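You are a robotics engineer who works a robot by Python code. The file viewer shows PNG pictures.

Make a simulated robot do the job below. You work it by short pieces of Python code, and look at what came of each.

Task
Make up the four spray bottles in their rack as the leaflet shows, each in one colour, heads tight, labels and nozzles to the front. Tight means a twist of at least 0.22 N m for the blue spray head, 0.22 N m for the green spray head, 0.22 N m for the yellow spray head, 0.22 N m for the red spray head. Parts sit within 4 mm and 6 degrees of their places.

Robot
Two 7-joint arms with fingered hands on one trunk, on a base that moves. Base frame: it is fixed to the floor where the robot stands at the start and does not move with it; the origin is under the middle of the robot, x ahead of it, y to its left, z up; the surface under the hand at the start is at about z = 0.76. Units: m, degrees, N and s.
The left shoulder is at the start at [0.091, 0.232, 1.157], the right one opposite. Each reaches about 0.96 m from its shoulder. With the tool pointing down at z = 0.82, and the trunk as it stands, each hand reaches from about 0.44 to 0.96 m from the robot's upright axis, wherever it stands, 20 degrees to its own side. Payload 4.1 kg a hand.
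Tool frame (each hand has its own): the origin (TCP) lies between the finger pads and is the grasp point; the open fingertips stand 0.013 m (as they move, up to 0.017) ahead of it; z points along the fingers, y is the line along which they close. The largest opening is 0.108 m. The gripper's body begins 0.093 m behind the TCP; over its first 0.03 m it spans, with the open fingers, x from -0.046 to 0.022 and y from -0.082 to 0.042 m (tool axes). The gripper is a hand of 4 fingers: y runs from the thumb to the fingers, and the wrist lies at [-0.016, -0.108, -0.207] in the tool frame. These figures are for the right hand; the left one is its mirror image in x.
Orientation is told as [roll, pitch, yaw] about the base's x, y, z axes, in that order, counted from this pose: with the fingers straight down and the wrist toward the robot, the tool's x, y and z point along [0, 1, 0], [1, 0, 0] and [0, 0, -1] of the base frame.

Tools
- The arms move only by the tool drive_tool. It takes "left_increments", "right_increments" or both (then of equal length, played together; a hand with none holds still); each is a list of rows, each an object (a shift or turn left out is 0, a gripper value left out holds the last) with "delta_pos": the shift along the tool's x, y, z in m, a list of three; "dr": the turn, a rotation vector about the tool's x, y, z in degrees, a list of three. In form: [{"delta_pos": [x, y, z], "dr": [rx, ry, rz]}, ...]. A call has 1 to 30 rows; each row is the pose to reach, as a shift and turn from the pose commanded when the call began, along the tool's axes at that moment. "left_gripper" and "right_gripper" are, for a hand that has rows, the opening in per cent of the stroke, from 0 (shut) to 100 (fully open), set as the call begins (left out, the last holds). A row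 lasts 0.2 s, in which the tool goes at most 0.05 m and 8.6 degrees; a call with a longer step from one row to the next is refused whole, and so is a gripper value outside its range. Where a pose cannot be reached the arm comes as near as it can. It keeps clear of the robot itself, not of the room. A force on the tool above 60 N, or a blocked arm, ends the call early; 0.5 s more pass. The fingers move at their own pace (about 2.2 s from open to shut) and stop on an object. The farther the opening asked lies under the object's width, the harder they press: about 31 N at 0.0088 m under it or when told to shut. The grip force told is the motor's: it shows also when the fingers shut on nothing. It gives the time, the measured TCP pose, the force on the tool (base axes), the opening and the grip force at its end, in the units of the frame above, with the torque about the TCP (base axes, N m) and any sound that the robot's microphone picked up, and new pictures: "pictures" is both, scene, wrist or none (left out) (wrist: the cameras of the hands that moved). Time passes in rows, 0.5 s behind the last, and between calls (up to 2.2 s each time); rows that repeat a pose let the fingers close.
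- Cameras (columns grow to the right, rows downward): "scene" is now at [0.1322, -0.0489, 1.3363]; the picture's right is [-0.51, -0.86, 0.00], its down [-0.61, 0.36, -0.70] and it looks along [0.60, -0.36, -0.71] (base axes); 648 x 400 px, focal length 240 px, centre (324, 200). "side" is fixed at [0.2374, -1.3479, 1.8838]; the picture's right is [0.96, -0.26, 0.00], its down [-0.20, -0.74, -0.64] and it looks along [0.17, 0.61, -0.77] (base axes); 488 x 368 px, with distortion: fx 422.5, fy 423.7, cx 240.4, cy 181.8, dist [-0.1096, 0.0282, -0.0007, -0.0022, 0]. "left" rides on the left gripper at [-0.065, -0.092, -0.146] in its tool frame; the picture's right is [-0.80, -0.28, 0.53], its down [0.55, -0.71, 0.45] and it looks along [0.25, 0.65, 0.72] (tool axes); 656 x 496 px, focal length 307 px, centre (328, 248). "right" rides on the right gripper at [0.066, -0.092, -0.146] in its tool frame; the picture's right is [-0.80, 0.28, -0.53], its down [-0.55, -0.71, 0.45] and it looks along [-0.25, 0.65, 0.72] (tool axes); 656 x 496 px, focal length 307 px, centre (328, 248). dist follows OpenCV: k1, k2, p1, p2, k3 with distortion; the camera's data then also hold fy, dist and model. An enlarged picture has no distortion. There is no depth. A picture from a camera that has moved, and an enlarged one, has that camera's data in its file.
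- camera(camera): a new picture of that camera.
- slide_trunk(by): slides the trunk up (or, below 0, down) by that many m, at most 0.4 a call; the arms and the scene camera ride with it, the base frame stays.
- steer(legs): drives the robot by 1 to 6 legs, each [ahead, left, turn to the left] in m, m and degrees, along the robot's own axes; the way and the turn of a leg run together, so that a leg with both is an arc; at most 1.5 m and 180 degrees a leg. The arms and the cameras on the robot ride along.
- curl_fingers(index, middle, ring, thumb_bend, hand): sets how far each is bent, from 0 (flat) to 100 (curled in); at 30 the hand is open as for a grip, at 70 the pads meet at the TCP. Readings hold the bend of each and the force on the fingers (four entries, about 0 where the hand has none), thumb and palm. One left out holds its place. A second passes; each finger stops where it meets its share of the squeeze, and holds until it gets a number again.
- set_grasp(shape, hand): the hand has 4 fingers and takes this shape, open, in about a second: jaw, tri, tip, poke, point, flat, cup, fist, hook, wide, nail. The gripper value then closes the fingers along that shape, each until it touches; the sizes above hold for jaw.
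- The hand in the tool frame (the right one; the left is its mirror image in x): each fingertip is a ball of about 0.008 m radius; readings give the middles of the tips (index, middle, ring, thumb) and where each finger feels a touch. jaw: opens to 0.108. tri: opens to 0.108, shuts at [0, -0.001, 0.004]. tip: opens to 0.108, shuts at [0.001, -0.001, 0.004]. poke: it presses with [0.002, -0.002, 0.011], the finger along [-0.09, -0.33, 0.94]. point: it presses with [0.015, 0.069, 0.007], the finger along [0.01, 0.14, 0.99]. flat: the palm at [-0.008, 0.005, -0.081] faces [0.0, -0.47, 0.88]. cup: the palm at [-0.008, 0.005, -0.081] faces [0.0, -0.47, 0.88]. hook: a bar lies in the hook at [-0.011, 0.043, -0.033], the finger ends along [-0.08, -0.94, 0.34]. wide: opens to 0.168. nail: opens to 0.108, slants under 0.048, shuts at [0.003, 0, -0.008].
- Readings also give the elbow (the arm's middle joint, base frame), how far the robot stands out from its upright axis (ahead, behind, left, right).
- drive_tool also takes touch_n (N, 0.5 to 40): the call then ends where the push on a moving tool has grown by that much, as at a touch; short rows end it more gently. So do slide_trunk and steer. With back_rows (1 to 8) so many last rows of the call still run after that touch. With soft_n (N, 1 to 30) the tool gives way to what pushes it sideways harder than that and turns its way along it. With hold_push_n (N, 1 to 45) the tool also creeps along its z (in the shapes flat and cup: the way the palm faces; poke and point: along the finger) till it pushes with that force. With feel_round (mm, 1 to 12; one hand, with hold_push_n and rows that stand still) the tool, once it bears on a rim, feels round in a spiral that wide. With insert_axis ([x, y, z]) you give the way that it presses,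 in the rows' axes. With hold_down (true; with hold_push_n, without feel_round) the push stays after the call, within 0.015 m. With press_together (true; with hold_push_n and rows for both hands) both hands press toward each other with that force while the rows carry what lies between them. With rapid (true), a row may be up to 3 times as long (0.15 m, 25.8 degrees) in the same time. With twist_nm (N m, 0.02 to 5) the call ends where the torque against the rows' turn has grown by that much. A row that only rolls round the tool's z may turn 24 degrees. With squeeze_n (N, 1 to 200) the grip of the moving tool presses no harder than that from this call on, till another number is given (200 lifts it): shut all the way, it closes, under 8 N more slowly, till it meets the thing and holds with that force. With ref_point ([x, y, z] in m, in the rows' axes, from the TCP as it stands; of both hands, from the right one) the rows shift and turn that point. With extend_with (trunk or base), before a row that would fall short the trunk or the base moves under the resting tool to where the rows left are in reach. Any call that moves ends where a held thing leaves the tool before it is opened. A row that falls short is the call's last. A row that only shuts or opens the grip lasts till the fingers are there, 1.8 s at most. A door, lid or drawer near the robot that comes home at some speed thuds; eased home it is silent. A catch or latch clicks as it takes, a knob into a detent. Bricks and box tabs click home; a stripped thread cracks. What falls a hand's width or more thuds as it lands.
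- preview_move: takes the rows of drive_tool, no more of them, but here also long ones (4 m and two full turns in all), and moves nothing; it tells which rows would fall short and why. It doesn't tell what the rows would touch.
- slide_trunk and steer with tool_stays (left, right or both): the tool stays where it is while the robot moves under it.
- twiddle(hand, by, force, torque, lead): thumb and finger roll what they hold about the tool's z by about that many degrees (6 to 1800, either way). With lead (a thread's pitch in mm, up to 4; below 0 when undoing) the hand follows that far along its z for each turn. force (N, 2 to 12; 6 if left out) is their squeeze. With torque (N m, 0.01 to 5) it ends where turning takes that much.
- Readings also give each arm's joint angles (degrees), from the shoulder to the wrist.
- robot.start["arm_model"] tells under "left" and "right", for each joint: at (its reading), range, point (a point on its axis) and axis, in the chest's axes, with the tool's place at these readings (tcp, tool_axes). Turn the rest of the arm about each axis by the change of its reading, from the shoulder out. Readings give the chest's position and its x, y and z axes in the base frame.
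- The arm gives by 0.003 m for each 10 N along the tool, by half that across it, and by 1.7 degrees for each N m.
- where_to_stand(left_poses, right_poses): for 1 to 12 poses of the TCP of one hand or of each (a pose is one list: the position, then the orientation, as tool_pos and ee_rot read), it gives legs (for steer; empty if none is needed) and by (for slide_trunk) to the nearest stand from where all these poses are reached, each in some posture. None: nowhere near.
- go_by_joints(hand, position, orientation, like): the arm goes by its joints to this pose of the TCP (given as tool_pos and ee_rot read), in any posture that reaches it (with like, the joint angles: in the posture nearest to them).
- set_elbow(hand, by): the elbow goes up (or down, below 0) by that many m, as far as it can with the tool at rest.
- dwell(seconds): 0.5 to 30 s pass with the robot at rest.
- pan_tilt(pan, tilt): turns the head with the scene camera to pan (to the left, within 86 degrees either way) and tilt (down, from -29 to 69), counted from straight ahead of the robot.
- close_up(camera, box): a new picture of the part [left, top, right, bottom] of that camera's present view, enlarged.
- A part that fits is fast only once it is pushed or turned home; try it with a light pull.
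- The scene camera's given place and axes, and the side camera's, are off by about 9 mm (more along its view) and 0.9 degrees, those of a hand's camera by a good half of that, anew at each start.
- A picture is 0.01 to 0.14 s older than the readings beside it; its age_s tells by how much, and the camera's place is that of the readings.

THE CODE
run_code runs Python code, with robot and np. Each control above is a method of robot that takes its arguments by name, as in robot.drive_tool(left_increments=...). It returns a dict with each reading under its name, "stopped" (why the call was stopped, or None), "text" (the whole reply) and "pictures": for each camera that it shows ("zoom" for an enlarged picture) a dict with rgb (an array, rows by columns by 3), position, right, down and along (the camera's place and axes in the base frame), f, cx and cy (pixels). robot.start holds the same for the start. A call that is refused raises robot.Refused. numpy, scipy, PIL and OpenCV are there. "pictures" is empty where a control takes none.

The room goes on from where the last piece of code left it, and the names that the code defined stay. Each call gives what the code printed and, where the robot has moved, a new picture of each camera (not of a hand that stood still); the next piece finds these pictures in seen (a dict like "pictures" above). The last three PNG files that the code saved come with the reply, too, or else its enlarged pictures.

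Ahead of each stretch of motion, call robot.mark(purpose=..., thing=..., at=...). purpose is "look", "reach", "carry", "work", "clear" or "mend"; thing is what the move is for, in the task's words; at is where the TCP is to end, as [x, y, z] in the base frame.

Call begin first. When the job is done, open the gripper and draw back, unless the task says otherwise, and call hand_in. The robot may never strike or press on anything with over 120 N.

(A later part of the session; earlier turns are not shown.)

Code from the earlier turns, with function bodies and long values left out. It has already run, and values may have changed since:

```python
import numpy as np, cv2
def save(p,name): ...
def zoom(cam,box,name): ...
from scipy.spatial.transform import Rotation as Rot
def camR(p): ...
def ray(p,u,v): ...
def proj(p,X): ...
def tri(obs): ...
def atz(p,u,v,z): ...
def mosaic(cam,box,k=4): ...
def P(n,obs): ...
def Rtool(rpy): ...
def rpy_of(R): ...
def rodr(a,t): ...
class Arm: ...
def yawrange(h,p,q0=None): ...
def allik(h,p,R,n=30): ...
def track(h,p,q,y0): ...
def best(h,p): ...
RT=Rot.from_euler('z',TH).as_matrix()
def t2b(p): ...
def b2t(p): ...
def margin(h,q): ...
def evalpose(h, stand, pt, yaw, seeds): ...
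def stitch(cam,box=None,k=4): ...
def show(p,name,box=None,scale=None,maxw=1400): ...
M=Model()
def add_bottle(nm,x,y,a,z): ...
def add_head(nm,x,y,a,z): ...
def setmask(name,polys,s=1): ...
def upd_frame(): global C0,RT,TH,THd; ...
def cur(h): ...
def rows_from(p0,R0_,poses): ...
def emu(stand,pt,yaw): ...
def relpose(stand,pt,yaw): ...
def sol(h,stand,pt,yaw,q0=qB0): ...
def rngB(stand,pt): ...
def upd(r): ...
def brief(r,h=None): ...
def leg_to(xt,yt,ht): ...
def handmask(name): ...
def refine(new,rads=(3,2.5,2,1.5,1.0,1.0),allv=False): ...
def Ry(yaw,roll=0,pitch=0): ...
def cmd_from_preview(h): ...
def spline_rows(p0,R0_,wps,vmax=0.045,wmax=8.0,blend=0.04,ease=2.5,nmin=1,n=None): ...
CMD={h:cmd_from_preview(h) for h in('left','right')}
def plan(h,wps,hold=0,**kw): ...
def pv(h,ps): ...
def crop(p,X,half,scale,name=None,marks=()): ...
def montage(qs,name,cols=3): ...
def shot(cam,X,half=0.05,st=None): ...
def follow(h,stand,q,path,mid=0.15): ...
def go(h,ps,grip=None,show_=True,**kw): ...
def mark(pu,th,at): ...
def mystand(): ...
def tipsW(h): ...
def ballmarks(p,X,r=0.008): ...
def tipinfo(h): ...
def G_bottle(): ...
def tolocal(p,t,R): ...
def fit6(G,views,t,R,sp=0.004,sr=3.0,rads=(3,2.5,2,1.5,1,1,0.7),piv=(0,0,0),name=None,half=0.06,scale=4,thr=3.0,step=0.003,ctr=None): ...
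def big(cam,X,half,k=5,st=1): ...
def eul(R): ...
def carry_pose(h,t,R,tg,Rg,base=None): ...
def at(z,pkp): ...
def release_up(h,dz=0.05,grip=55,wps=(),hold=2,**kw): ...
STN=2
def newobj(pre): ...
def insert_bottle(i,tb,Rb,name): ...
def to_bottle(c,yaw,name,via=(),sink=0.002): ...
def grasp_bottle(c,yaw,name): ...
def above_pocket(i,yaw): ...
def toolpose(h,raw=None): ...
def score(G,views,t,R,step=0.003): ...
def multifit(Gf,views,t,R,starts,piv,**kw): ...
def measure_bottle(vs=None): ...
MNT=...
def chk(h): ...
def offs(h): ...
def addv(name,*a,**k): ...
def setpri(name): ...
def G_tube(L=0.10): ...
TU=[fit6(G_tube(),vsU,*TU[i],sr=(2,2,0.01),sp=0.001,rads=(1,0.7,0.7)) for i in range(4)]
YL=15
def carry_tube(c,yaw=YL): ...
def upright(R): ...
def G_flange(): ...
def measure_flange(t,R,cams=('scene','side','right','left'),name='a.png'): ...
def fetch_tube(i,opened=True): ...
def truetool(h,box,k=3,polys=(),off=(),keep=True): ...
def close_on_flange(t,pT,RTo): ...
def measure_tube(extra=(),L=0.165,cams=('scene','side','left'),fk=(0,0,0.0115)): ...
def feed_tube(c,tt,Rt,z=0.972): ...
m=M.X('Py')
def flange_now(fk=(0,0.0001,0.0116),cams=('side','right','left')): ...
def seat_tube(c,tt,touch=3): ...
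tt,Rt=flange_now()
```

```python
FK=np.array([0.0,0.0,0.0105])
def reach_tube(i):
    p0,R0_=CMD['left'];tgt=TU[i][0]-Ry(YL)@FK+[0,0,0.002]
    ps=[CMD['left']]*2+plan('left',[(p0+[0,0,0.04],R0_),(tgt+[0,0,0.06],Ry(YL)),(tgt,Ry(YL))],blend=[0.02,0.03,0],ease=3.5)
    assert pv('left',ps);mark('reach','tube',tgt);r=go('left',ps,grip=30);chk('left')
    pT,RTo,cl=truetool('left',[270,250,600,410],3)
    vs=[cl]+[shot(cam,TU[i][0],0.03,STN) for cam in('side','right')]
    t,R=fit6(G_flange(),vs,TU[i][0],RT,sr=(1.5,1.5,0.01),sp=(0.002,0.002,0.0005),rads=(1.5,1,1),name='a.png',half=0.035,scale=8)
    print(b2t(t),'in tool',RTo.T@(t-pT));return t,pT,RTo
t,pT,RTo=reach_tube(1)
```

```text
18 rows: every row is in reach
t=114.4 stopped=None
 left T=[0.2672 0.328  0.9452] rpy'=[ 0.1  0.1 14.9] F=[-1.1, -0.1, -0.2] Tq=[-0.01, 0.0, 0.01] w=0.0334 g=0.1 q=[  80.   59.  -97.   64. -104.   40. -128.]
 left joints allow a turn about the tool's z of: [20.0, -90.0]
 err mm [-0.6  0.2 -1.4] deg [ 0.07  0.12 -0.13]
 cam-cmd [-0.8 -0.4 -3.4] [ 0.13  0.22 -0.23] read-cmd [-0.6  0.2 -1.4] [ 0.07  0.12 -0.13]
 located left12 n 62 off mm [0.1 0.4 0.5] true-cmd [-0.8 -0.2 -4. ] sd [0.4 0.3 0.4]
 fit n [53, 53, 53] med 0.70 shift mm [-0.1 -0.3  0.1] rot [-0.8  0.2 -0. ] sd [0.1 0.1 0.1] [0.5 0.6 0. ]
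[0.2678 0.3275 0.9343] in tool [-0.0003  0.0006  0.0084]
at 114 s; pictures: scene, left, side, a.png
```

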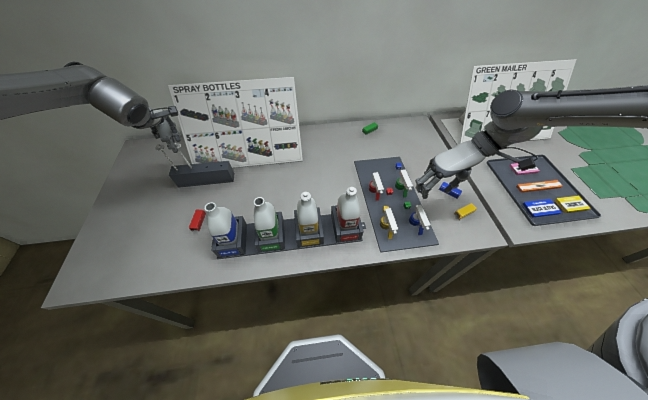

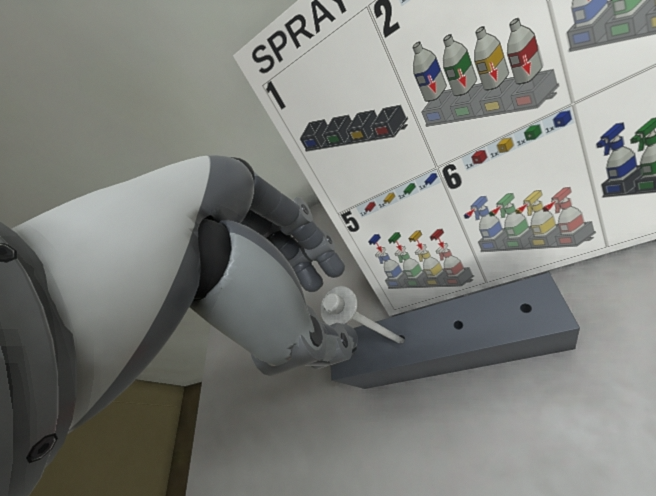

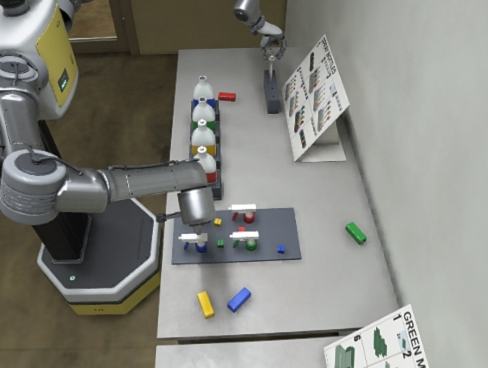

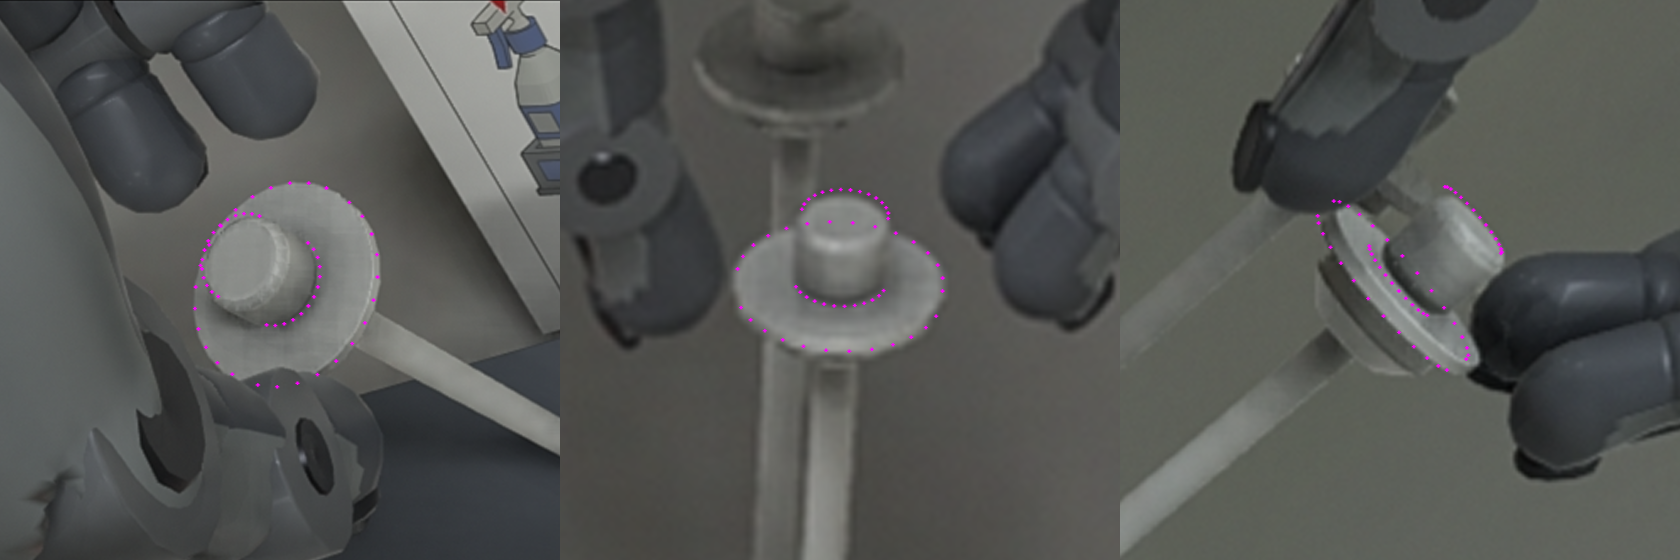

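```python
def close_on_knob(t,pT,RTo):
    d=t-RTo@[0,0,0.009]-pT;print(' corr',RT.T@d*1e3)
    r=go('left',[(CMD['left'][0]+d,CMD['left'][1])]*7,grip=0,squeeze_n=8);tipinfo('left')
    assert 0.004<r['left_width']<0.013 and r['left_gripper_force']>2
def carry_tube(c,yaw=YL):
    p0,R0_=CMD['left'];m=M.X('P'+c);tgt=np.array([m[0],m[1],1.155])
    d=tgt-p0;d[2]=0;d/=np.linalg.norm(d)
    ps=plan('left',[(p0+[0,0,0.13],R0_),(np.array([p0[0],p0[1],1.165])+d*0.08,R0_),(tgt,Ry(yaw))],blend=[0.04,0.05,0],ease=3.5)
    assert pv('left',ps);mark('carry','tube',tgt);r=go('left',ps);tipinfo('left');chk('left')
close_on_knob(t,pT,RTo);carry_tube('g');tt,Rt=measure_tube()
```

```text
corr [ 0.692  -0.1455  0.639 ]
t=116.9 stopped=None
 left T=[0.2685 0.3272 0.9464] rpy'=[ 0.1 -0.1 14.9] F=[0.9, 0.2, 1.9] Tq=[-0.04, -0.07, 0.01] w=0.0098 g=7.7 q=[  80.   59.  -97.   64. -104.   40. -128.]
 left_mean force: [0.08, -0.07, 1.36]
 left_touch: [[-0.0093, 0.0102, 0.011], [0.0059, 0.0092, 0.0122], None, [-0.0012, -0.0081, 0.0042]]
 right_mean force: [-0.03, -0.1, 0.01]
 left joints allow a turn about the tool's z of: [20.0, -90.0]
 err mm [-0.1 -0.5 -0.9] deg [ 0.12 -0.07 -0.13]
 tips [[-0.0101, 0.0095, 0.0037], [0.0096, 0.0113, 0.0032], [0.0272, -0.0049, -0.0697], [-0.0002, -0.0124, 0.0029]] ff [7.7, 6.2, 0.1, 0.1, 7.7, 0.0] bend [69.0, 67.0, 100.0, 66.0]
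16 rows: every row is in reach
t=121.4 stopped=None
 left T=[0.0006 0.0575 1.1543] rpy'=[ 0.2  0.  14.9] F=[0.5, 0.2, 0.7] Tq=[-0.01, -0.03, 0.0] w=0.0083 g=8.0 q=[ 112.   56.  -91.  121. -103.   82.  -75.]
 left_touch: [[-0.0069, 0.0103, 0.0128], [0.0054, 0.0092, 0.0121], None, [-0.0013, -0.0084, 0.0043]]
 left joints allow a turn about the tool's z of: [70.0, -290.0]
 err mm [ 0.4 -2.4 -0.7] deg [ 0.19  0.05 -0.13]
 tips [[-0.0091, 0.0104, 0.0036], [0.0106, 0.011, 0.0051], [0.0267, -0.0035, -0.0713], [-0.0002, -0.0124, 0.0029]] ff [9.0, 9.0, 0.1, 0.0, 8.9, 0.0] bend [69.0, 67.0, 100.0, 66.0]
 cam-cmd [ 0.9 -1.8 -0.6] [ 0.1   0.22 -0.25] read-cmd [ 0.4 -2.4 -0.7] [ 0.19  0.05 -0.13]
 scores [154, 151, 149, 147, 147, 143, 102, 102, 97, 94, 91, 89, 76, 68, 65, 62]
 fit n [74, 73, 65] med 0.56 shift mm [ 0.2  0.1 -0.1] rot [-0.1  0.2 -0. ] sd [0.2 0.1 0.2] [0.1 0.1 0. ]
flange [0.0011 0.0566 1.1421] [ 0.17  0.76 -0.01] in tool [-0.0015 -0.0002  0.0122] tip [-0.0012  0.0571  0.9711]
at 121 s; pictures: scene, left, side, a.png
```

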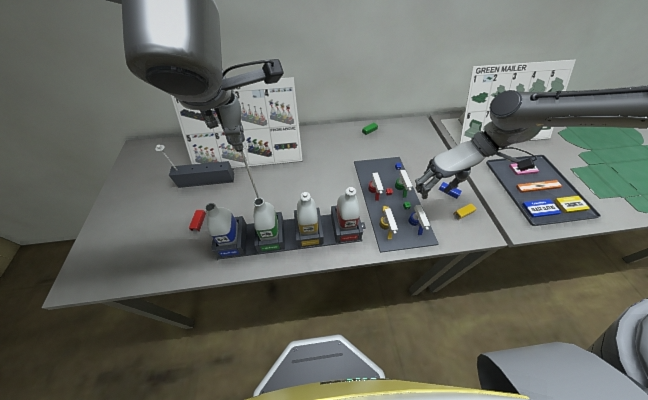

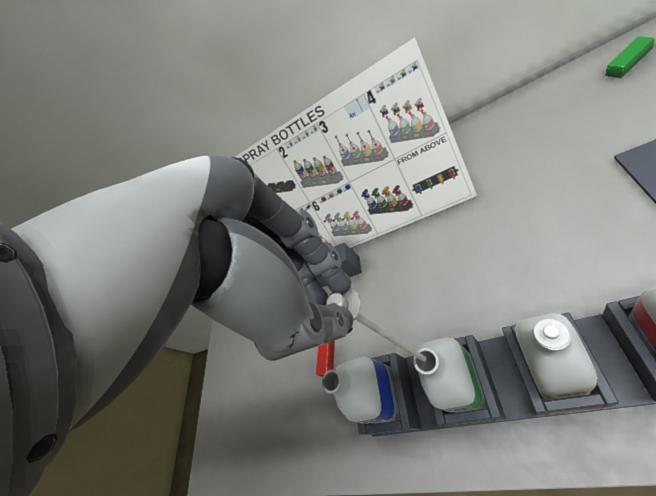

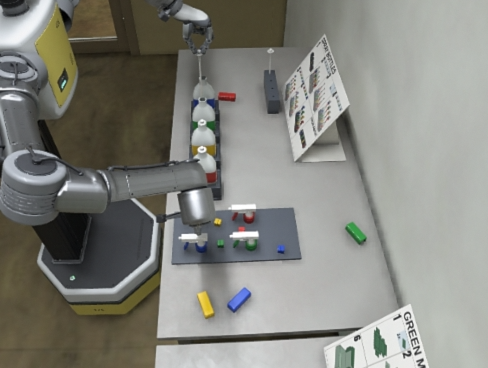

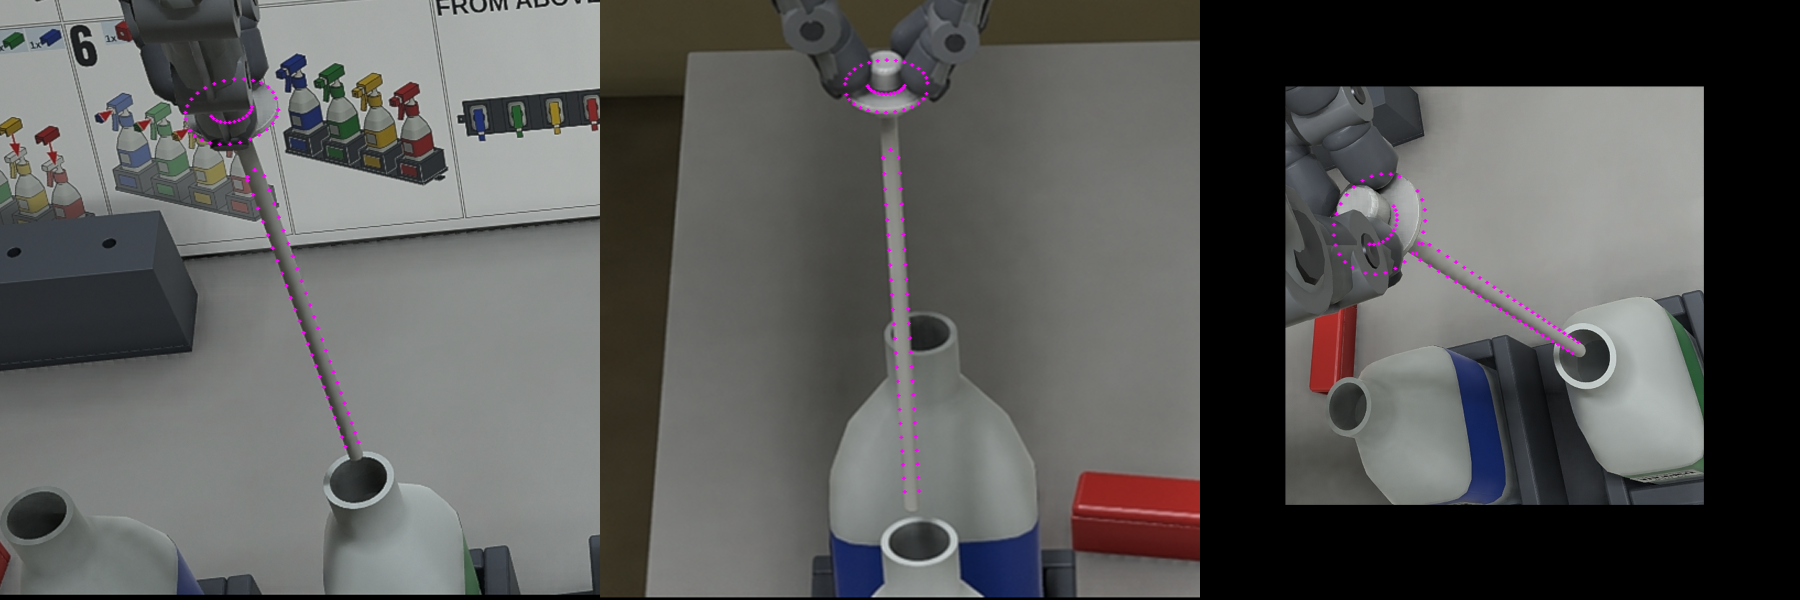

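```python
def feed_tube(c,tt,Rt,z=0.972):
    m=M.X('P'+c);pc,Rc=CMD['left'];base=(pc+0.5*((toolpose('left')[0]+cur('left')[0])/2-pc)*[1,1,0],Rc)
    at=lambda z:carry_pose('left',tt,Rt,[m[0],m[1],z],upright(Rt),base)
    z1=max(tt[2]-0.008,1.133);a=at(z1);b=at(z)
    ps=[a]+[(a[0]+(b[0]-a[0])*u,b[1]) for u in(0.12,0.3,0.5,0.68,0.82,0.92,0.975,1.0)]
    assert pv('left',ps);mark('carry','tube',at(0.9575)[0]);r=go('left',ps);chk('left')
feed_tube('g',tt,Rt);tt,Rt=flange_now(fk=(-0.001,0,0.012));print(b2t(M.X('Pg')))
```

```text
9 rows: every row is in reach
t=123.7 stopped=None
 left T=[-0.      0.0629  0.9846] rpy'=[ 0.  -0.9 15. ] F=[-1.0, 0.2, 0.4] Tq=[0.0, -0.01, 0.0] w=0.0089 g=8.3 q=[  97.   46. -100.  123. -126.   80.  -59.]
 left_touch: [[-0.0067, 0.0103, 0.0119], [0.0063, 0.0093, 0.0115], None, [-0.0013, -0.0093, 0.0051]]
 left joints allow a turn about the tool's z of: [160.0, -270.0]
 err mm [ 0.7  0.7 -0.3] deg [ 0.4  -0.11 -0.03]
 cam-cmd [ 0.9  0.2 -1.7] [ 0.18  0.06 -0.22] read-cmd [ 0.7  0.7 -0.3] [ 0.4  -0.11 -0.03]
 scores [74, 74, 68, 67]
 fit n [43, 43, 35] med 0.75 shift mm [-0.  -0.1  0.1] rot [ 0.2  0.4 -0. ] sd [0.1 0.2 0.1] [0.5 0.7 0. ]
flange [0.0002 0.0602 0.9727] [0.21 1.5  0.  ]
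[0.0001 0.0599 0.9555]
at 124 s; pictures: scene, left, side, a.png
```

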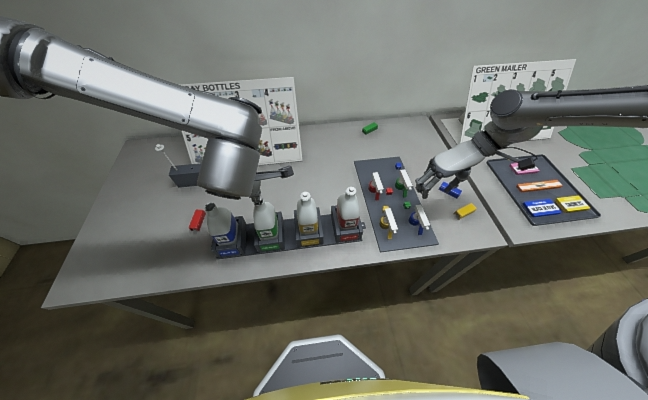

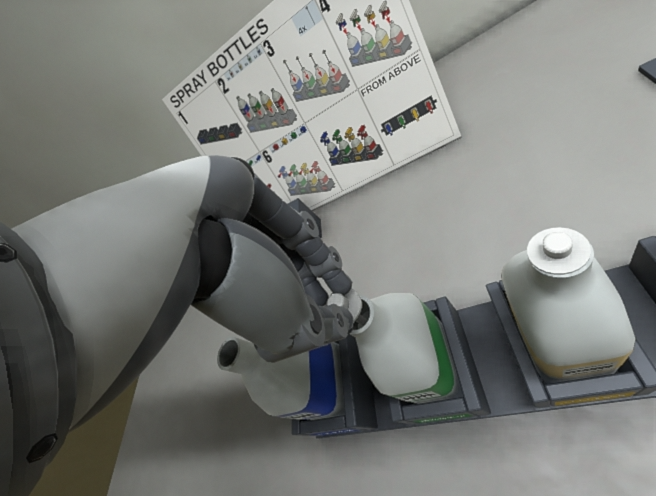

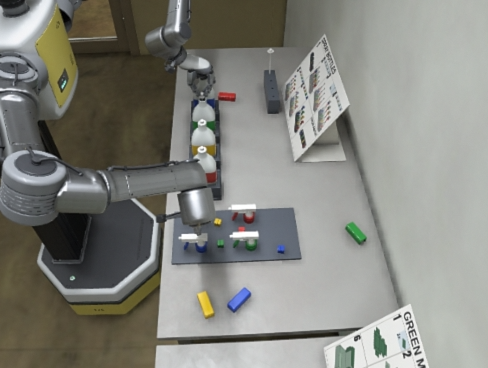

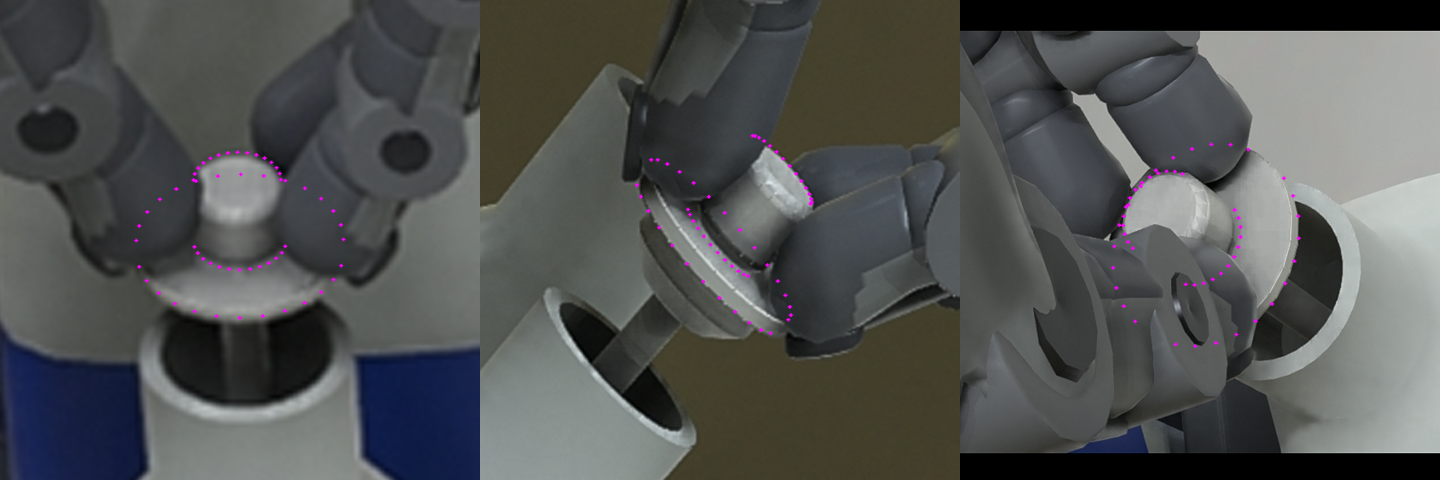

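```python
import inspect
from scipy.spatial.transform import Slerp
def spline_rows(p0,R0_,wps,vmax=0.045,wmax=8.0,blend=0.04,ease=2.5,nmin=1,n=None):
    P_=[np.array(p0)]+[np.array(w[0],float) for w in wps];Rs=[R0_]+[w[1] for w in wps];dense=[]
    def interp(i,u):return P_[i]*(1-u)+P_[i+1]*u,Rot.from_rotvec(Rot.from_matrix(Rs[i+1]@Rs[i].T).as_rotvec()*u).as_matrix()@Rs[i]
    L=[max(np.linalg.norm(P_[i+1]-P_[i]),1e-6) for i in range(len(wps))];bl=np.broadcast_to(blend,(len(wps),))
    for i in range(len(wps)):
        u0=min(0.5,bl[i-1]/L[i]) if i>0 else 0;u1=1-min(0.5,bl[i]/L[i]) if i<len(wps)-1 else 1
        for u in np.linspace(u0,u1,40):dense.append(interp(i,u))
        if i<len(wps)-1:
            un=min(0.5,bl[i]/L[i+1])
            for s in np.linspace(0,1,22)[1:-1]:
                pa,Ra=interp(i,u1+(1-u1)*s);pb,Rb=interp(i+1,un*s)
                dense.append((pa*(1-s)+pb*s,Rot.from_rotvec(Rot.from_matrix(Rb@Ra.T).as_rotvec()*s).as_matrix()@Ra))
    DP=np.array([d[0] for d in dense]);DR=Rot.from_matrix(np.array([d[1] for d in dense]))
    ds=np.maximum(np.linalg.norm(np.diff(DP,axis=0),axis=1)/vmax,np.degrees((DR[1:]*DR[:-1].inv()).magnitude())/wmax)
    s=np.r_[0,np.cumsum(ds+1e-9)];N=n or max(nmin,int(np.ceil(s[-1]+ease*min(1,s[-1])**0.5)))
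    tot=min(N,2*(N-s[-1]),ease*3);e0,e1=tot*0.33,tot*0.67;tt=np.linspace(0,N,2001)
    v=np.clip(tt/max(e0,1e-6),0,1)*np.sin(np.pi/2*np.clip((N-tt)/max(e1,1e-6),0,1))**2
    cs=np.r_[0,np.cumsum((v[1:]+v[:-1])/2)];cs*=s[-1]/cs[-1];sk=np.interp(np.arange(1,N+1),tt,cs);sk[-1]=s[-1]
    return list(zip(np.array([np.interp(sk,s,DP[:,j]) for j in range(3)]).T,Slerp(s,DR)(np.clip(sk,0,s[-1])).as_matrix()))
seat_tube('g',tt);tt,Rt=flange_now(fk=(-0.001,0,0.012))
assert tt[2]<0.9605
t,pT,RTo=reach_tube(0)
```

```text
t=125.5 stopped=stopped in row 6 (left hand): the force on the tool changed by as much as was asked; the commanded pose now lies on the row's line, as far along as the tool got
 left T=[0.0006 0.0619 0.9717] rpy'=[ 0. -1. 15.] F=[-0.2, -0.6, 2.2] Tq=[0.03, -0.01, 0.0] w=0.0075 g=8.3 q=[  96.   45. -101.  122. -128.   80.  -58.]
 left_touch: [[-0.0078, 0.0101, 0.0118], [0.0052, 0.0091, 0.0122], None, [-0.0013, -0.0089, 0.0052]]
 left joints allow a turn about the tool's z of: [160.0, -270.0]
 stopped in row 6 (left hand): the force on the tool changed by as much as was asked; the commanded pose now lies on the row's line, as far along as the tool got
 tips [[-0.0091, 0.009, 0.0037], [0.0087, 0.0119, 0.0054], [0.0267, -0.0035, -0.0713], [0.0009, -0.0144, 0.0032]] ff [8.3, 10.4, 0.0, 0.1, 8.7, 0.1] bend [69.0, 67.0, 100.0, 66.0]
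 scores [68, 68, 65, 65]
 fit n [45, 46, 38] med 1.10 shift mm [0.1 0.  0. ] rot [ 0.1 -0.7  0. ] sd [0.1 0.2 0.1] [0.5 0.7 0. ]
flange [0.0007 0.0609 0.9579] [-0.31 -2.07  0.  ]
17 rows: every row is in reach
t=130.9 stopped=None
 left T=[0.2686 0.3769 0.9462] rpy'=[ 0.1  0.1 15.2] F=[0.3, -0.8, 0.4] Tq=[0.01, 0.03, 0.01] w=0.0354 g=0.1 q=[  80.   62. -102.   61.  -96.   35. -137.]
 left joints allow a turn about the tool's z of: [10.0, -90.0]
 err mm [ 0.7 -1.1 -0.3] deg [0.07 0.12 0.17]
 cam-cmd [-0.8 -1.7 -1.6] [0.03 0.15 0.09] read-cmd [ 0.7 -1.1 -0.3] [0.07 0.12 0.17]
 located left13 n 53 off mm [-0.5  0.4  0.3] true-cmd [-0.9 -0.9 -1.6] sd [0.4 0.4 0.6]
 fit n [53, 52, 52] med 0.76 shift mm [-0.2 -0.4  0.4] rot [-1.1 -0.2  0. ] sd [0.1 0.1 0.1] [0.5 0.6 0. ]
[0.2677 0.3775 0.9344] in tool [0.0002 0.0008 0.0105]
at 131 s; pictures: scene, left, side, a.png
```

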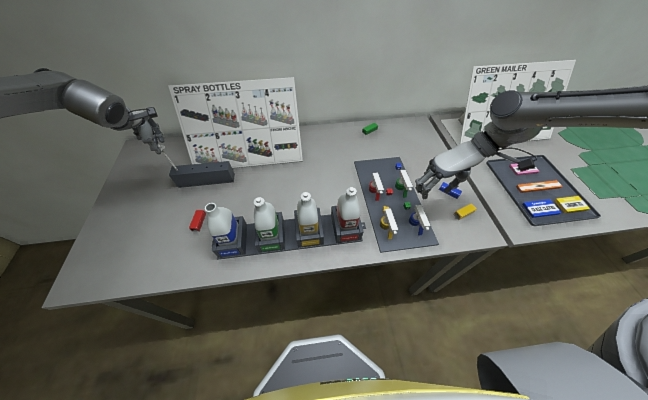

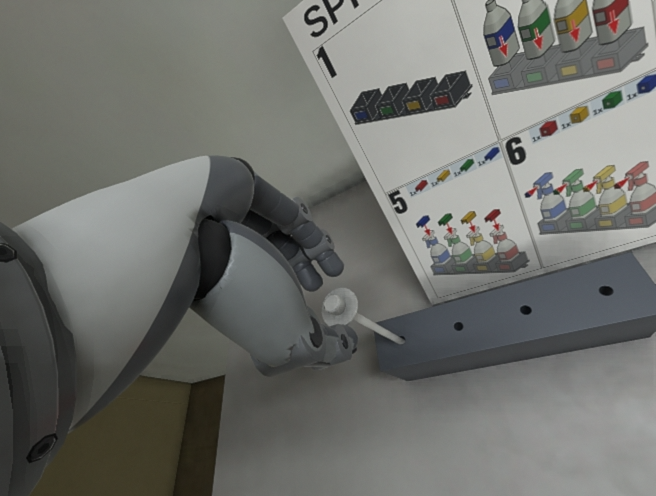

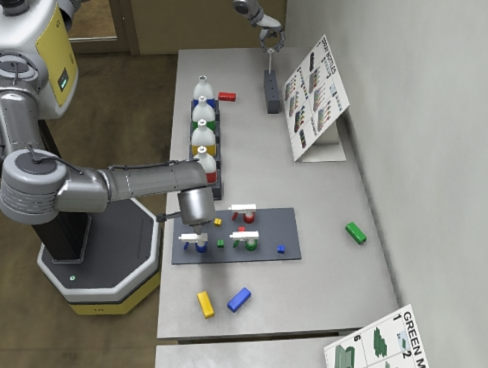

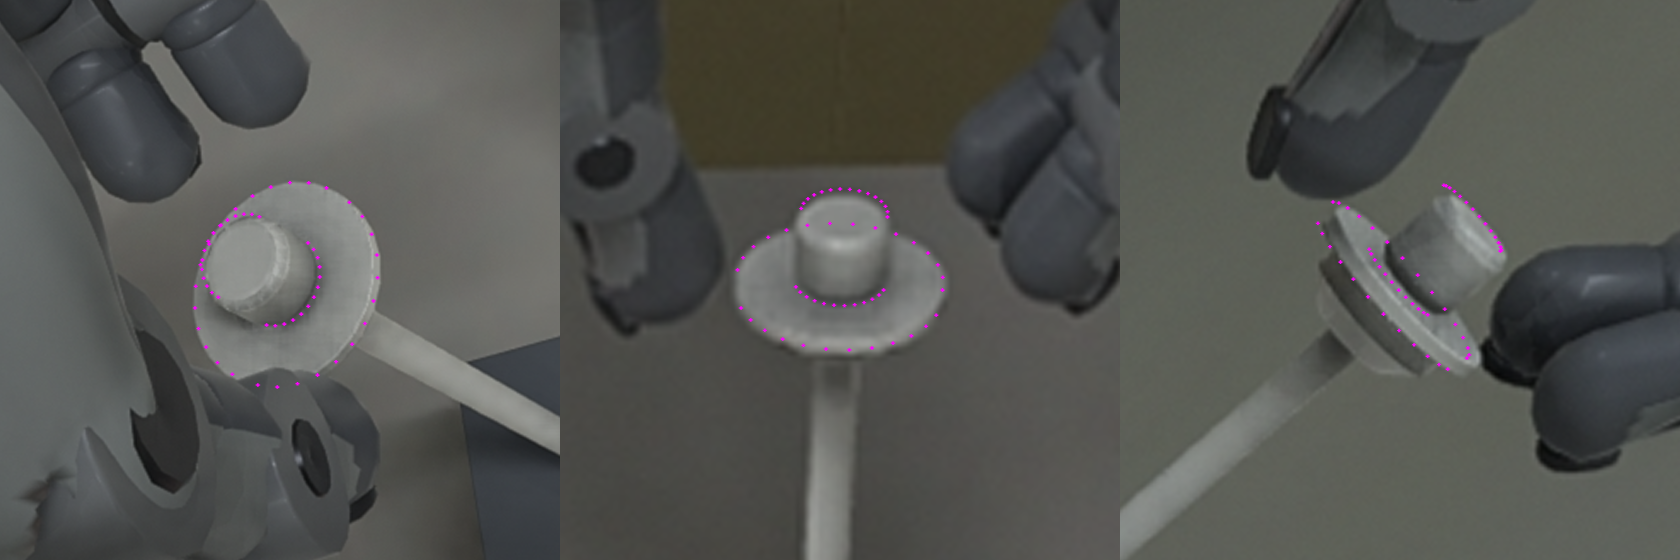

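```python
zoom('left',[385,140,545,290],'b.png');zoom('left',[500,90,656,260],'c.png')
close_on_knob(t-[0,0,-0.0005],pT,RTo);carry_tube('b');tt,Rt=measure_tube()
```

```text
corr [ 0.6811  0.4128 -0.9836]
t=132.8 stopped=None
 left T=[0.2691 0.3783 0.9456] rpy'=[ 0.1 -0.1 15.1] F=[0.3, -0.2, 1.0] Tq=[0.01, -0.01, 0.01] w=0.0121 g=7.8 q=[  80.   62. -102.   60.  -96.   35. -137.]
 left_mean force: [0.34, -0.04, 0.67]
 left_touch: [[-0.0068, 0.0063, 0.0119], None, None, None]
 right_mean force: [0.12, -0.02, -0.1]
 left joints allow a turn about the tool's z of: [10.0, -80.0]
 err mm [ 0.6 -0.1  0.1] deg [ 0.12 -0.07  0.07]
 tips [[-0.0089, 0.0065, 0.004], [0.0083, 0.0126, 0.0032], [0.0268, -0.0076, -0.0602], [0.0012, -0.0173, 0.0025]] ff [1.5, 0.1, 0.0, 0.0, 0.3, 0.0] bend [70.0, 66.0, 95.0, 62.0]
15 rows: every row is in reach
t=136.9 stopped=None
 left T=[0.0026 0.1794 1.1555] rpy'=[ 0.2  0.1 15.2] F=[-0.2, 0.6, -0.6] Tq=[-0.03, 0.04, 0.02] w=0.0081 g=6.0 q=[ 114.   76. -100.  126. -105.   74.  -88.]
 left_touch: [[-0.0072, 0.0085, 0.0121], [0.0056, 0.0094, 0.0114], None, [-0.0006, -0.0098, 0.0054]]
 left joints allow a turn about the tool's z of: [50.0, -300.0]
 err mm [ 2.9 -1.4  0.5] deg [0.17 0.15 0.17]
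 tips [[-0.0097, 0.0068, 0.004], [0.0084, 0.0116, 0.0041], [0.0273, -0.0052, -0.0696], [0.0001, -0.015, 0.0028]] ff [5.3, 3.0, 0.0, 0.0, 6.0, 0.1] bend [70.0, 67.0, 100.0, 65.0]
 cam-cmd [ 2.4 -1.  -0.7] [0.12 0.08 0.05] read-cmd [ 2.9 -1.4  0.5] [0.17 0.15 0.17]
 scores [157, 156, 156, 154, 113, 113, 109, 102, 101, 98, 75, 71, 63, 63, 59, 58]
 fit n [72, 81, 73] med 0.62 shift mm [-0.1  0.1 -0.2] rot [-0.1 -0.  -0. ] sd [0.2 0.2 0.2] [0.1 0.1 0. ]
flange [0.0017 0.1792 1.141 ] [-3.91 -0.03  0.03] in tool [-0.0004 -0.0006  0.0133] tip [0.0018 0.1675 0.9704]
at 137 s; pictures: scene, left, side, b.png, c.png, a.png
```

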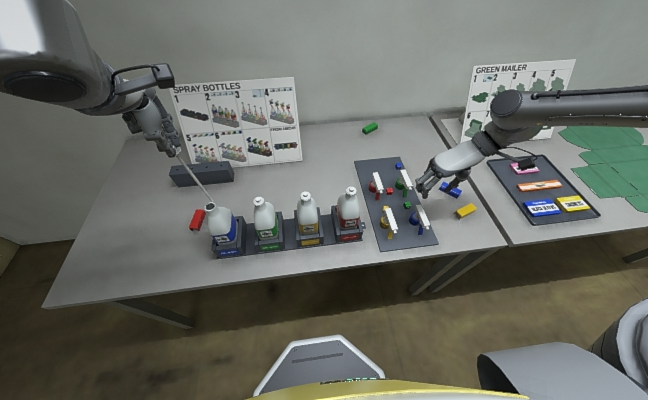

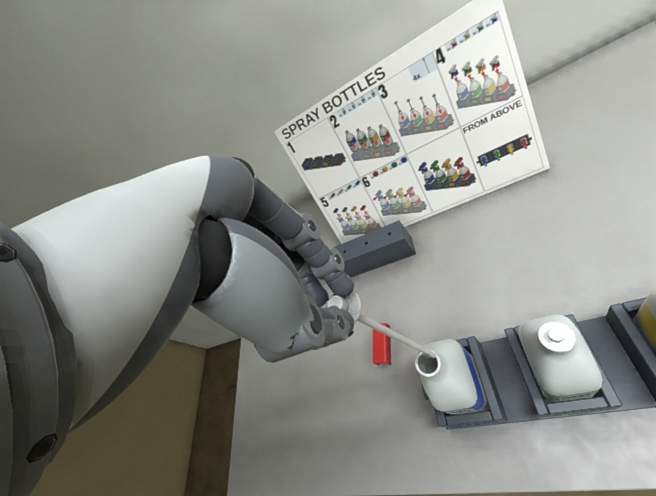

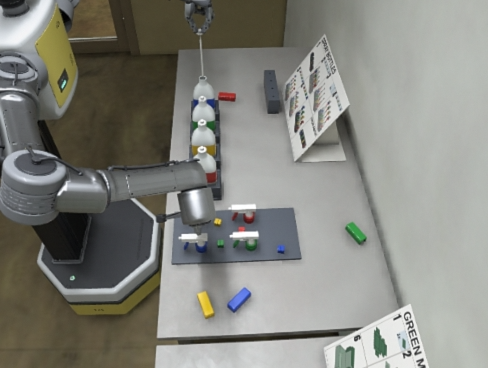

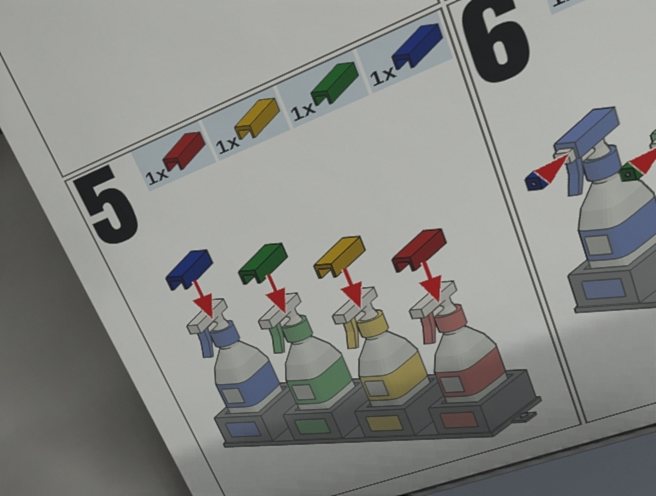

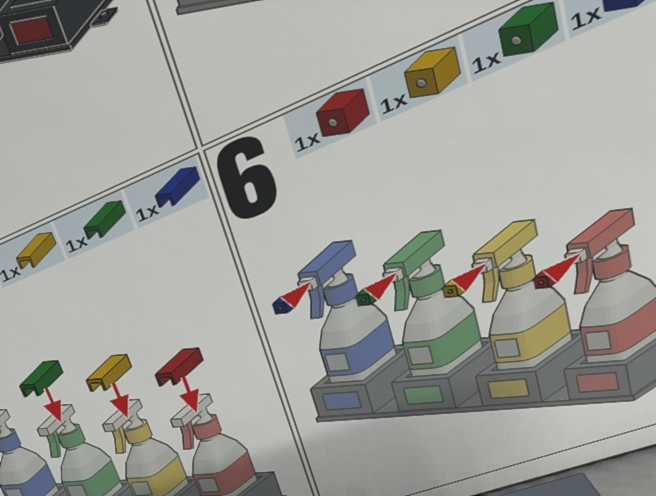

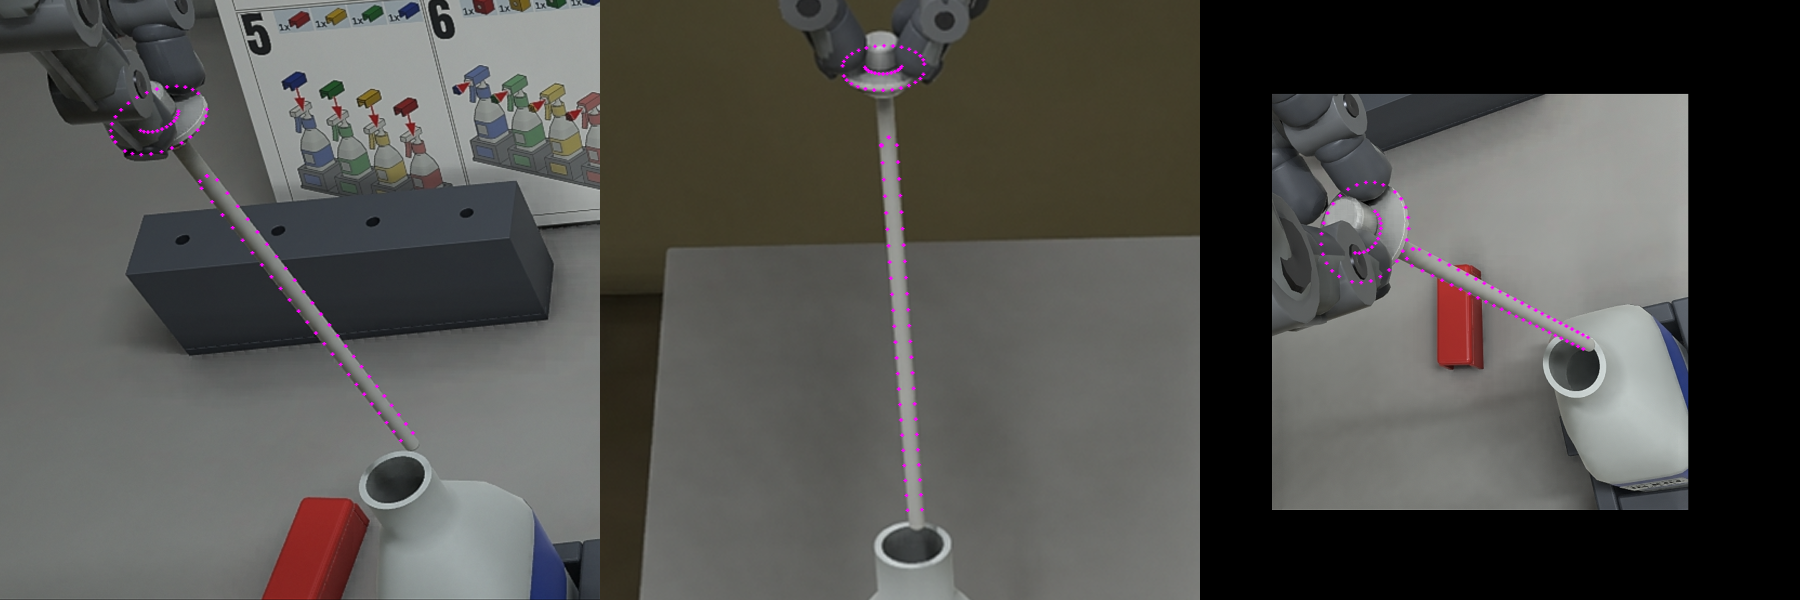

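```python
def feed_tube(c,tt,Rt,z=0.972):
    m=M.X('P'+c);pc,Rc=CMD['left'];base=(pc+0.5*((toolpose('left')[0]+cur('left')[0])/2-pc)*[1,1,0],Rc)
    at=lambda z:carry_pose('left',tt,Rt,[m[0],m[1],z],upright(Rt),base)
    a=at(tt[2]-0.003);b=at(z)
    ps=[a]+[(a[0]+(b[0]-a[0])*u,b[1]) for u in(0.05,0.17,0.34,0.52,0.69,0.83,0.93,0.98,1.0)]
    assert pv('left',ps);mark('carry','tube',at(0.9575)[0]);r=go('left',ps);chk('left')
feed_tube('b',tt,Rt);tt,Rt=flange_now(fk=(-0.0005,-0.0005,0.0125),cams=('scene','side','right','left'));print(b2t(M.X('Pb')))
assert np.linalg.norm((tt-M.X('Pb'))[:2])<0.004
seat_tube('b',tt);tt,Rt=flange_now(fk=(-0.0005,-0.0005,0.0125),cams=('scene','side','right','left'))
```

```text
10 rows: every row is in reach
t=139.4 stopped=None
 left T=[-0.0011  0.1805  0.9854] rpy'=[ 3.7 -1.  15.1] F=[-0.4, -0.3, 0.0] Tq=[0.03, 0.01, -0.02] w=0.0046 g=3.5 q=[  98.   63. -107.  128. -130.   74.  -68.]
 left_touch: [[-0.0058, 0.0047, 0.0065], None, None, [-0.0005, -0.009, 0.0049]]
 left joints allow a turn about the tool's z of: [60.0, -290.0]
 err mm [-0.2 -0.2 -0.6] deg [-0.07 -0.04  0.1 ]
 cam-cmd [ 1.2 -0.6 -1.3] [-0.22  0.12 -0.04] read-cmd [-0.2 -0.2 -0.6] [-0.07 -0.04  0.1 ]
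 scores [78, 76, 72, 70]
 fit n [42, 42, 38, 25] med 1.14 shift mm [-0.1  0.  -0. ] rot [-0.4 -0.7  0. ] sd [0.1 0.1 0.1] [0.6 0.7 0. ]
flange [-0.0012  0.1808  0.971 ] [-2.15 -1.23  0.01]
[-0.0003  0.1807  0.9555]
t=141.3 stopped=stopped in row 6 (left hand): the force on the tool changed by as much as was asked; the commanded pose now lies on the row's line, as far along as the tool got
 left T=[-0.0004  0.1804  0.9717] rpy'=[ 3.7 -1.  15.1] F=[-0.4, 0.1, 1.0] Tq=[-0.03, -0.04, 0.01] w=0.0041 g=4.0 q=[  96.   62. -107.  128. -131.   74.  -67.]
 left_touch: [[-0.0058, 0.0066, 0.0097], [0.0036, 0.0027, 0.0035], None, [0.0003, -0.0083, 0.0047]]
 left joints allow a turn about the tool's z of: [60.0, -290.0]
 stopped in row 6 (left hand): the force on the tool changed by as much as was asked; the commanded pose now lies on the row's line, as far along as the tool got
 tips [[-0.0095, 0.006, 0.005], [0.009, 0.0059, 0.003], [0.0268, -0.0049, -0.0674], [0.0004, -0.0131, 0.003]] ff [3.8, 0.6, 0.0, 0.0, 4.8, 0.0] bend [69.0, 71.0, 100.0, 66.0]
 scores [85, 78, 76, 70]
 fit n [37, 44, 36, 32] med 0.97 shift mm [-0.2 -0.   0. ] rot [-0.1  0.5 -0. ] sd [0.1 0.1 0.1] [0.5 0.6 0. ]
flange [-0.0007  0.1797  0.9581] [-1.07  1.79 -0.01]
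at 141 s; pictures: scene, left, side, a.png
```

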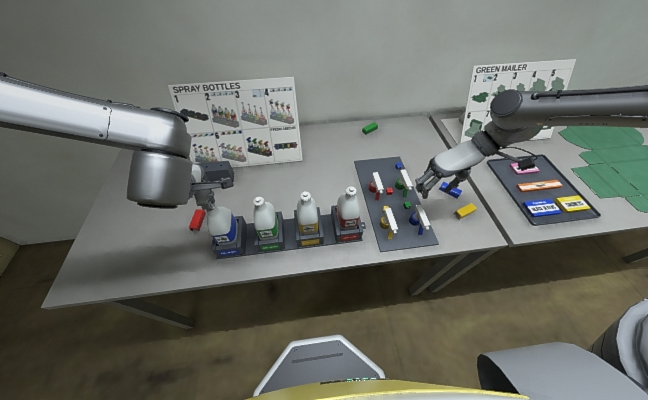

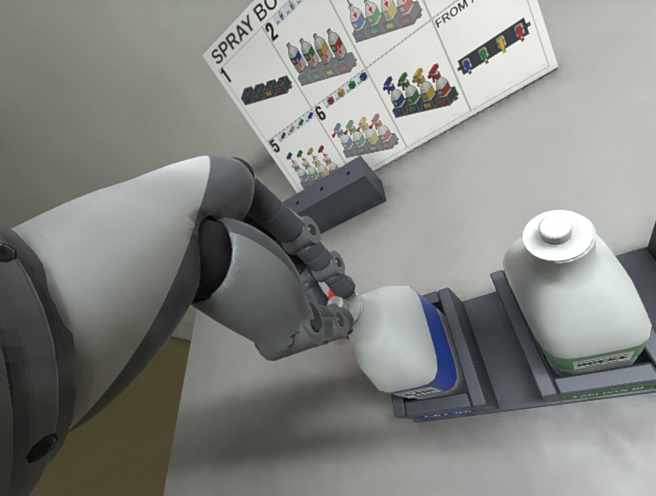

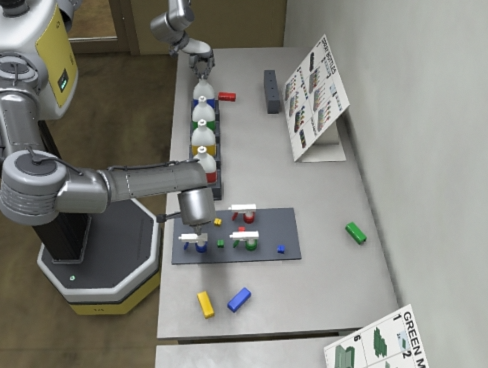

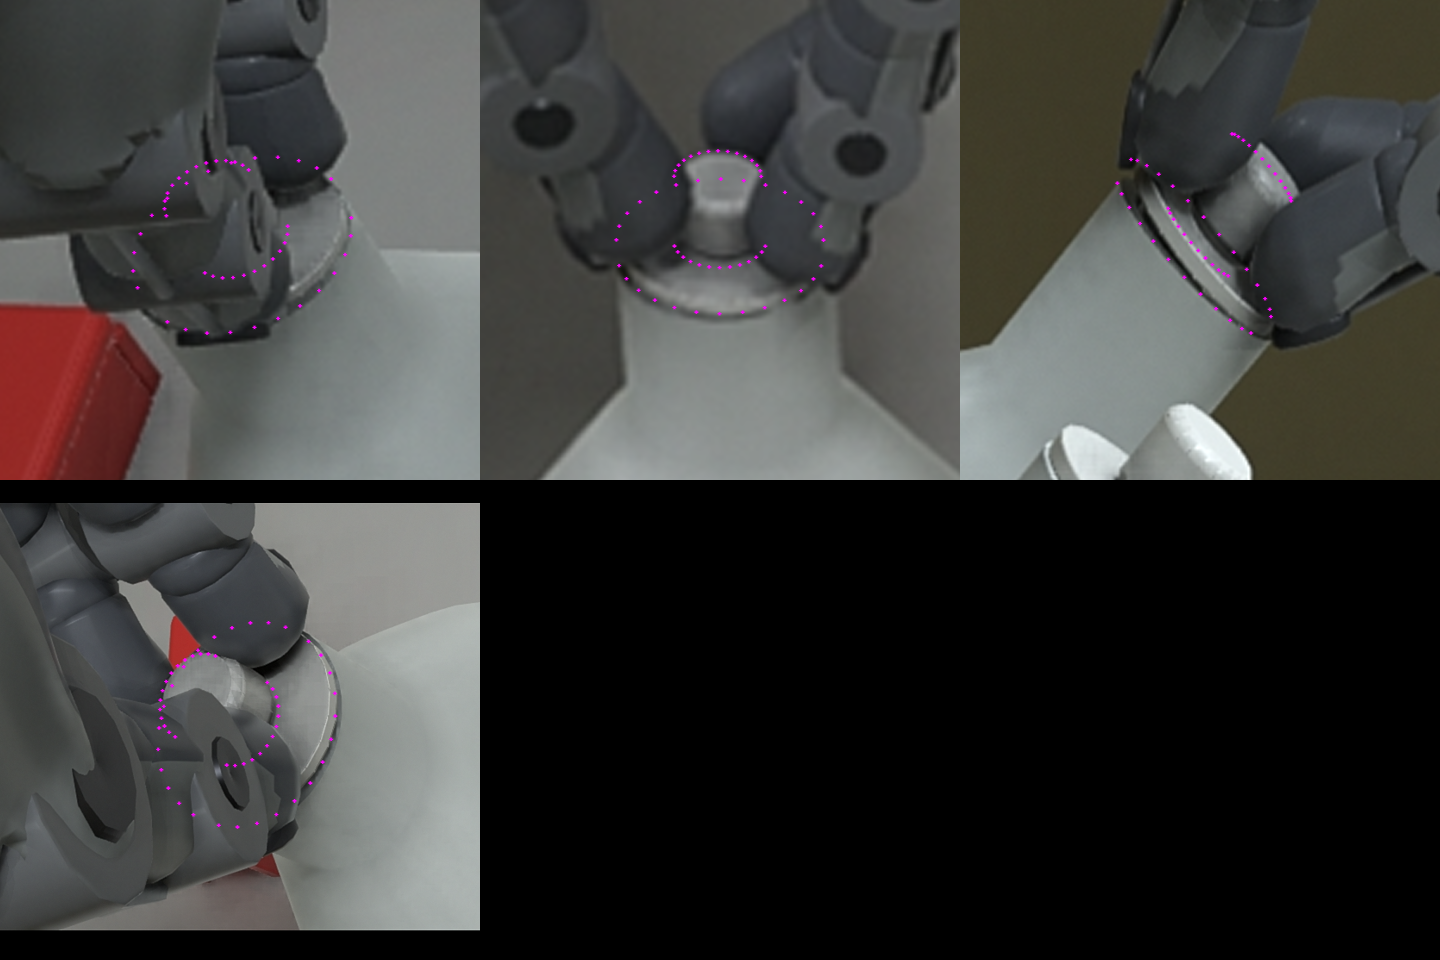

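```python
def camat(h,p,R):
    Rc=R@MNT[h][1];return dict(position=p+R@MNT[h][0],right=Rc[:,0],down=Rc[:,1],along=Rc[:,2],f=306.8,cx=328,cy=248)
for pt,yw in(([-0.02,0.5,1.02],-30),([-0.1,0.5,1.05],-30),([-0.1,0.5,1.05],-45),([0.0,0.5,1.1],-45),([-0.15,0.5,1.1],-40)):
    c=camat('left',t2b(pt),Ry(yw));print(pt,yw,[proj(c,t2b([-0.02,y,1.0])).round(0) for y in(0.18,0.06,-0.06,-0.18)])
    pv('left',release_up('left',0.05,wps=[(t2b(pt),Ry(yw))]))
```

```text
[-0.02, 0.5, 1.02] -30 [array([577., -44.]), array([ 647., -154.]), array([ 710., -252.]), array([ 766., -341.])]
13 rows: left hand would fall short: row 9, 10, 11, 12, 13 (row 9: joint 7 at its end (1 is at the shoulder); short by 0.015 m and 2.0 degrees; another posture of the arm reaches the last pose; with extend_with the robot looks for a place from which the rows are in reach)
[-0.1, 0.5, 1.05] -30 [array([479.,  15.]), array([537., -70.]), array([ 589., -149.]), array([ 638., -222.])]
13 rows: left hand would fall short: row 9, 10, 11, 12, 13 (row 9: joint 7 at its end (1 is at the shoulder); short by 0.01 m and 1.0 degrees; another posture of the arm reaches the last pose; with extend_with the robot looks for a place from which the rows are in reach)
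[-0.1, 0.5, 1.05] -45 [array([399.,  48.]), array([427., -18.]), array([450., -73.]), array([ 471., -120.])]
13 rows: left hand would fall short: row 9, 10, 11, 12, 13 (row 9: joint 7 at its end (1 is at the shoulder); short by 0.04 m and 7.0 degrees; another posture of the arm reaches the last pose; with extend_with the robot looks for a place from which the rows are in reach)
[0.0, 0.5, 1.1] -45 [array([500.,  63.]), array([521., -10.]), array([538., -69.]), array([ 553., -120.])]
13 rows: left hand would fall short: row 9, 10, 11, 12, 13 (row 9: joint 7 at its end (1 is at the shoulder); short by 0.043 m and 8.0 degrees; another posture of the arm reaches the last pose; with extend_with the robot looks for a place from which the rows are in reach)
[-0.15, 0.5, 1.1] -40 [array([400.,  82.]), array([432.,  19.]), array([460., -37.]), array([485., -86.])]
14 rows: left hand would fall short: row 9, 10, 11, 12, 13, 14 (row 9: joint 7 at its end (1 is at the shoulder); short by 0.012 m and 2.0 degrees; another posture of the arm reaches the last pose; with extend_with the robot looks for a place from which the rows are in reach)
at 141 s; pictures: scene, side
```

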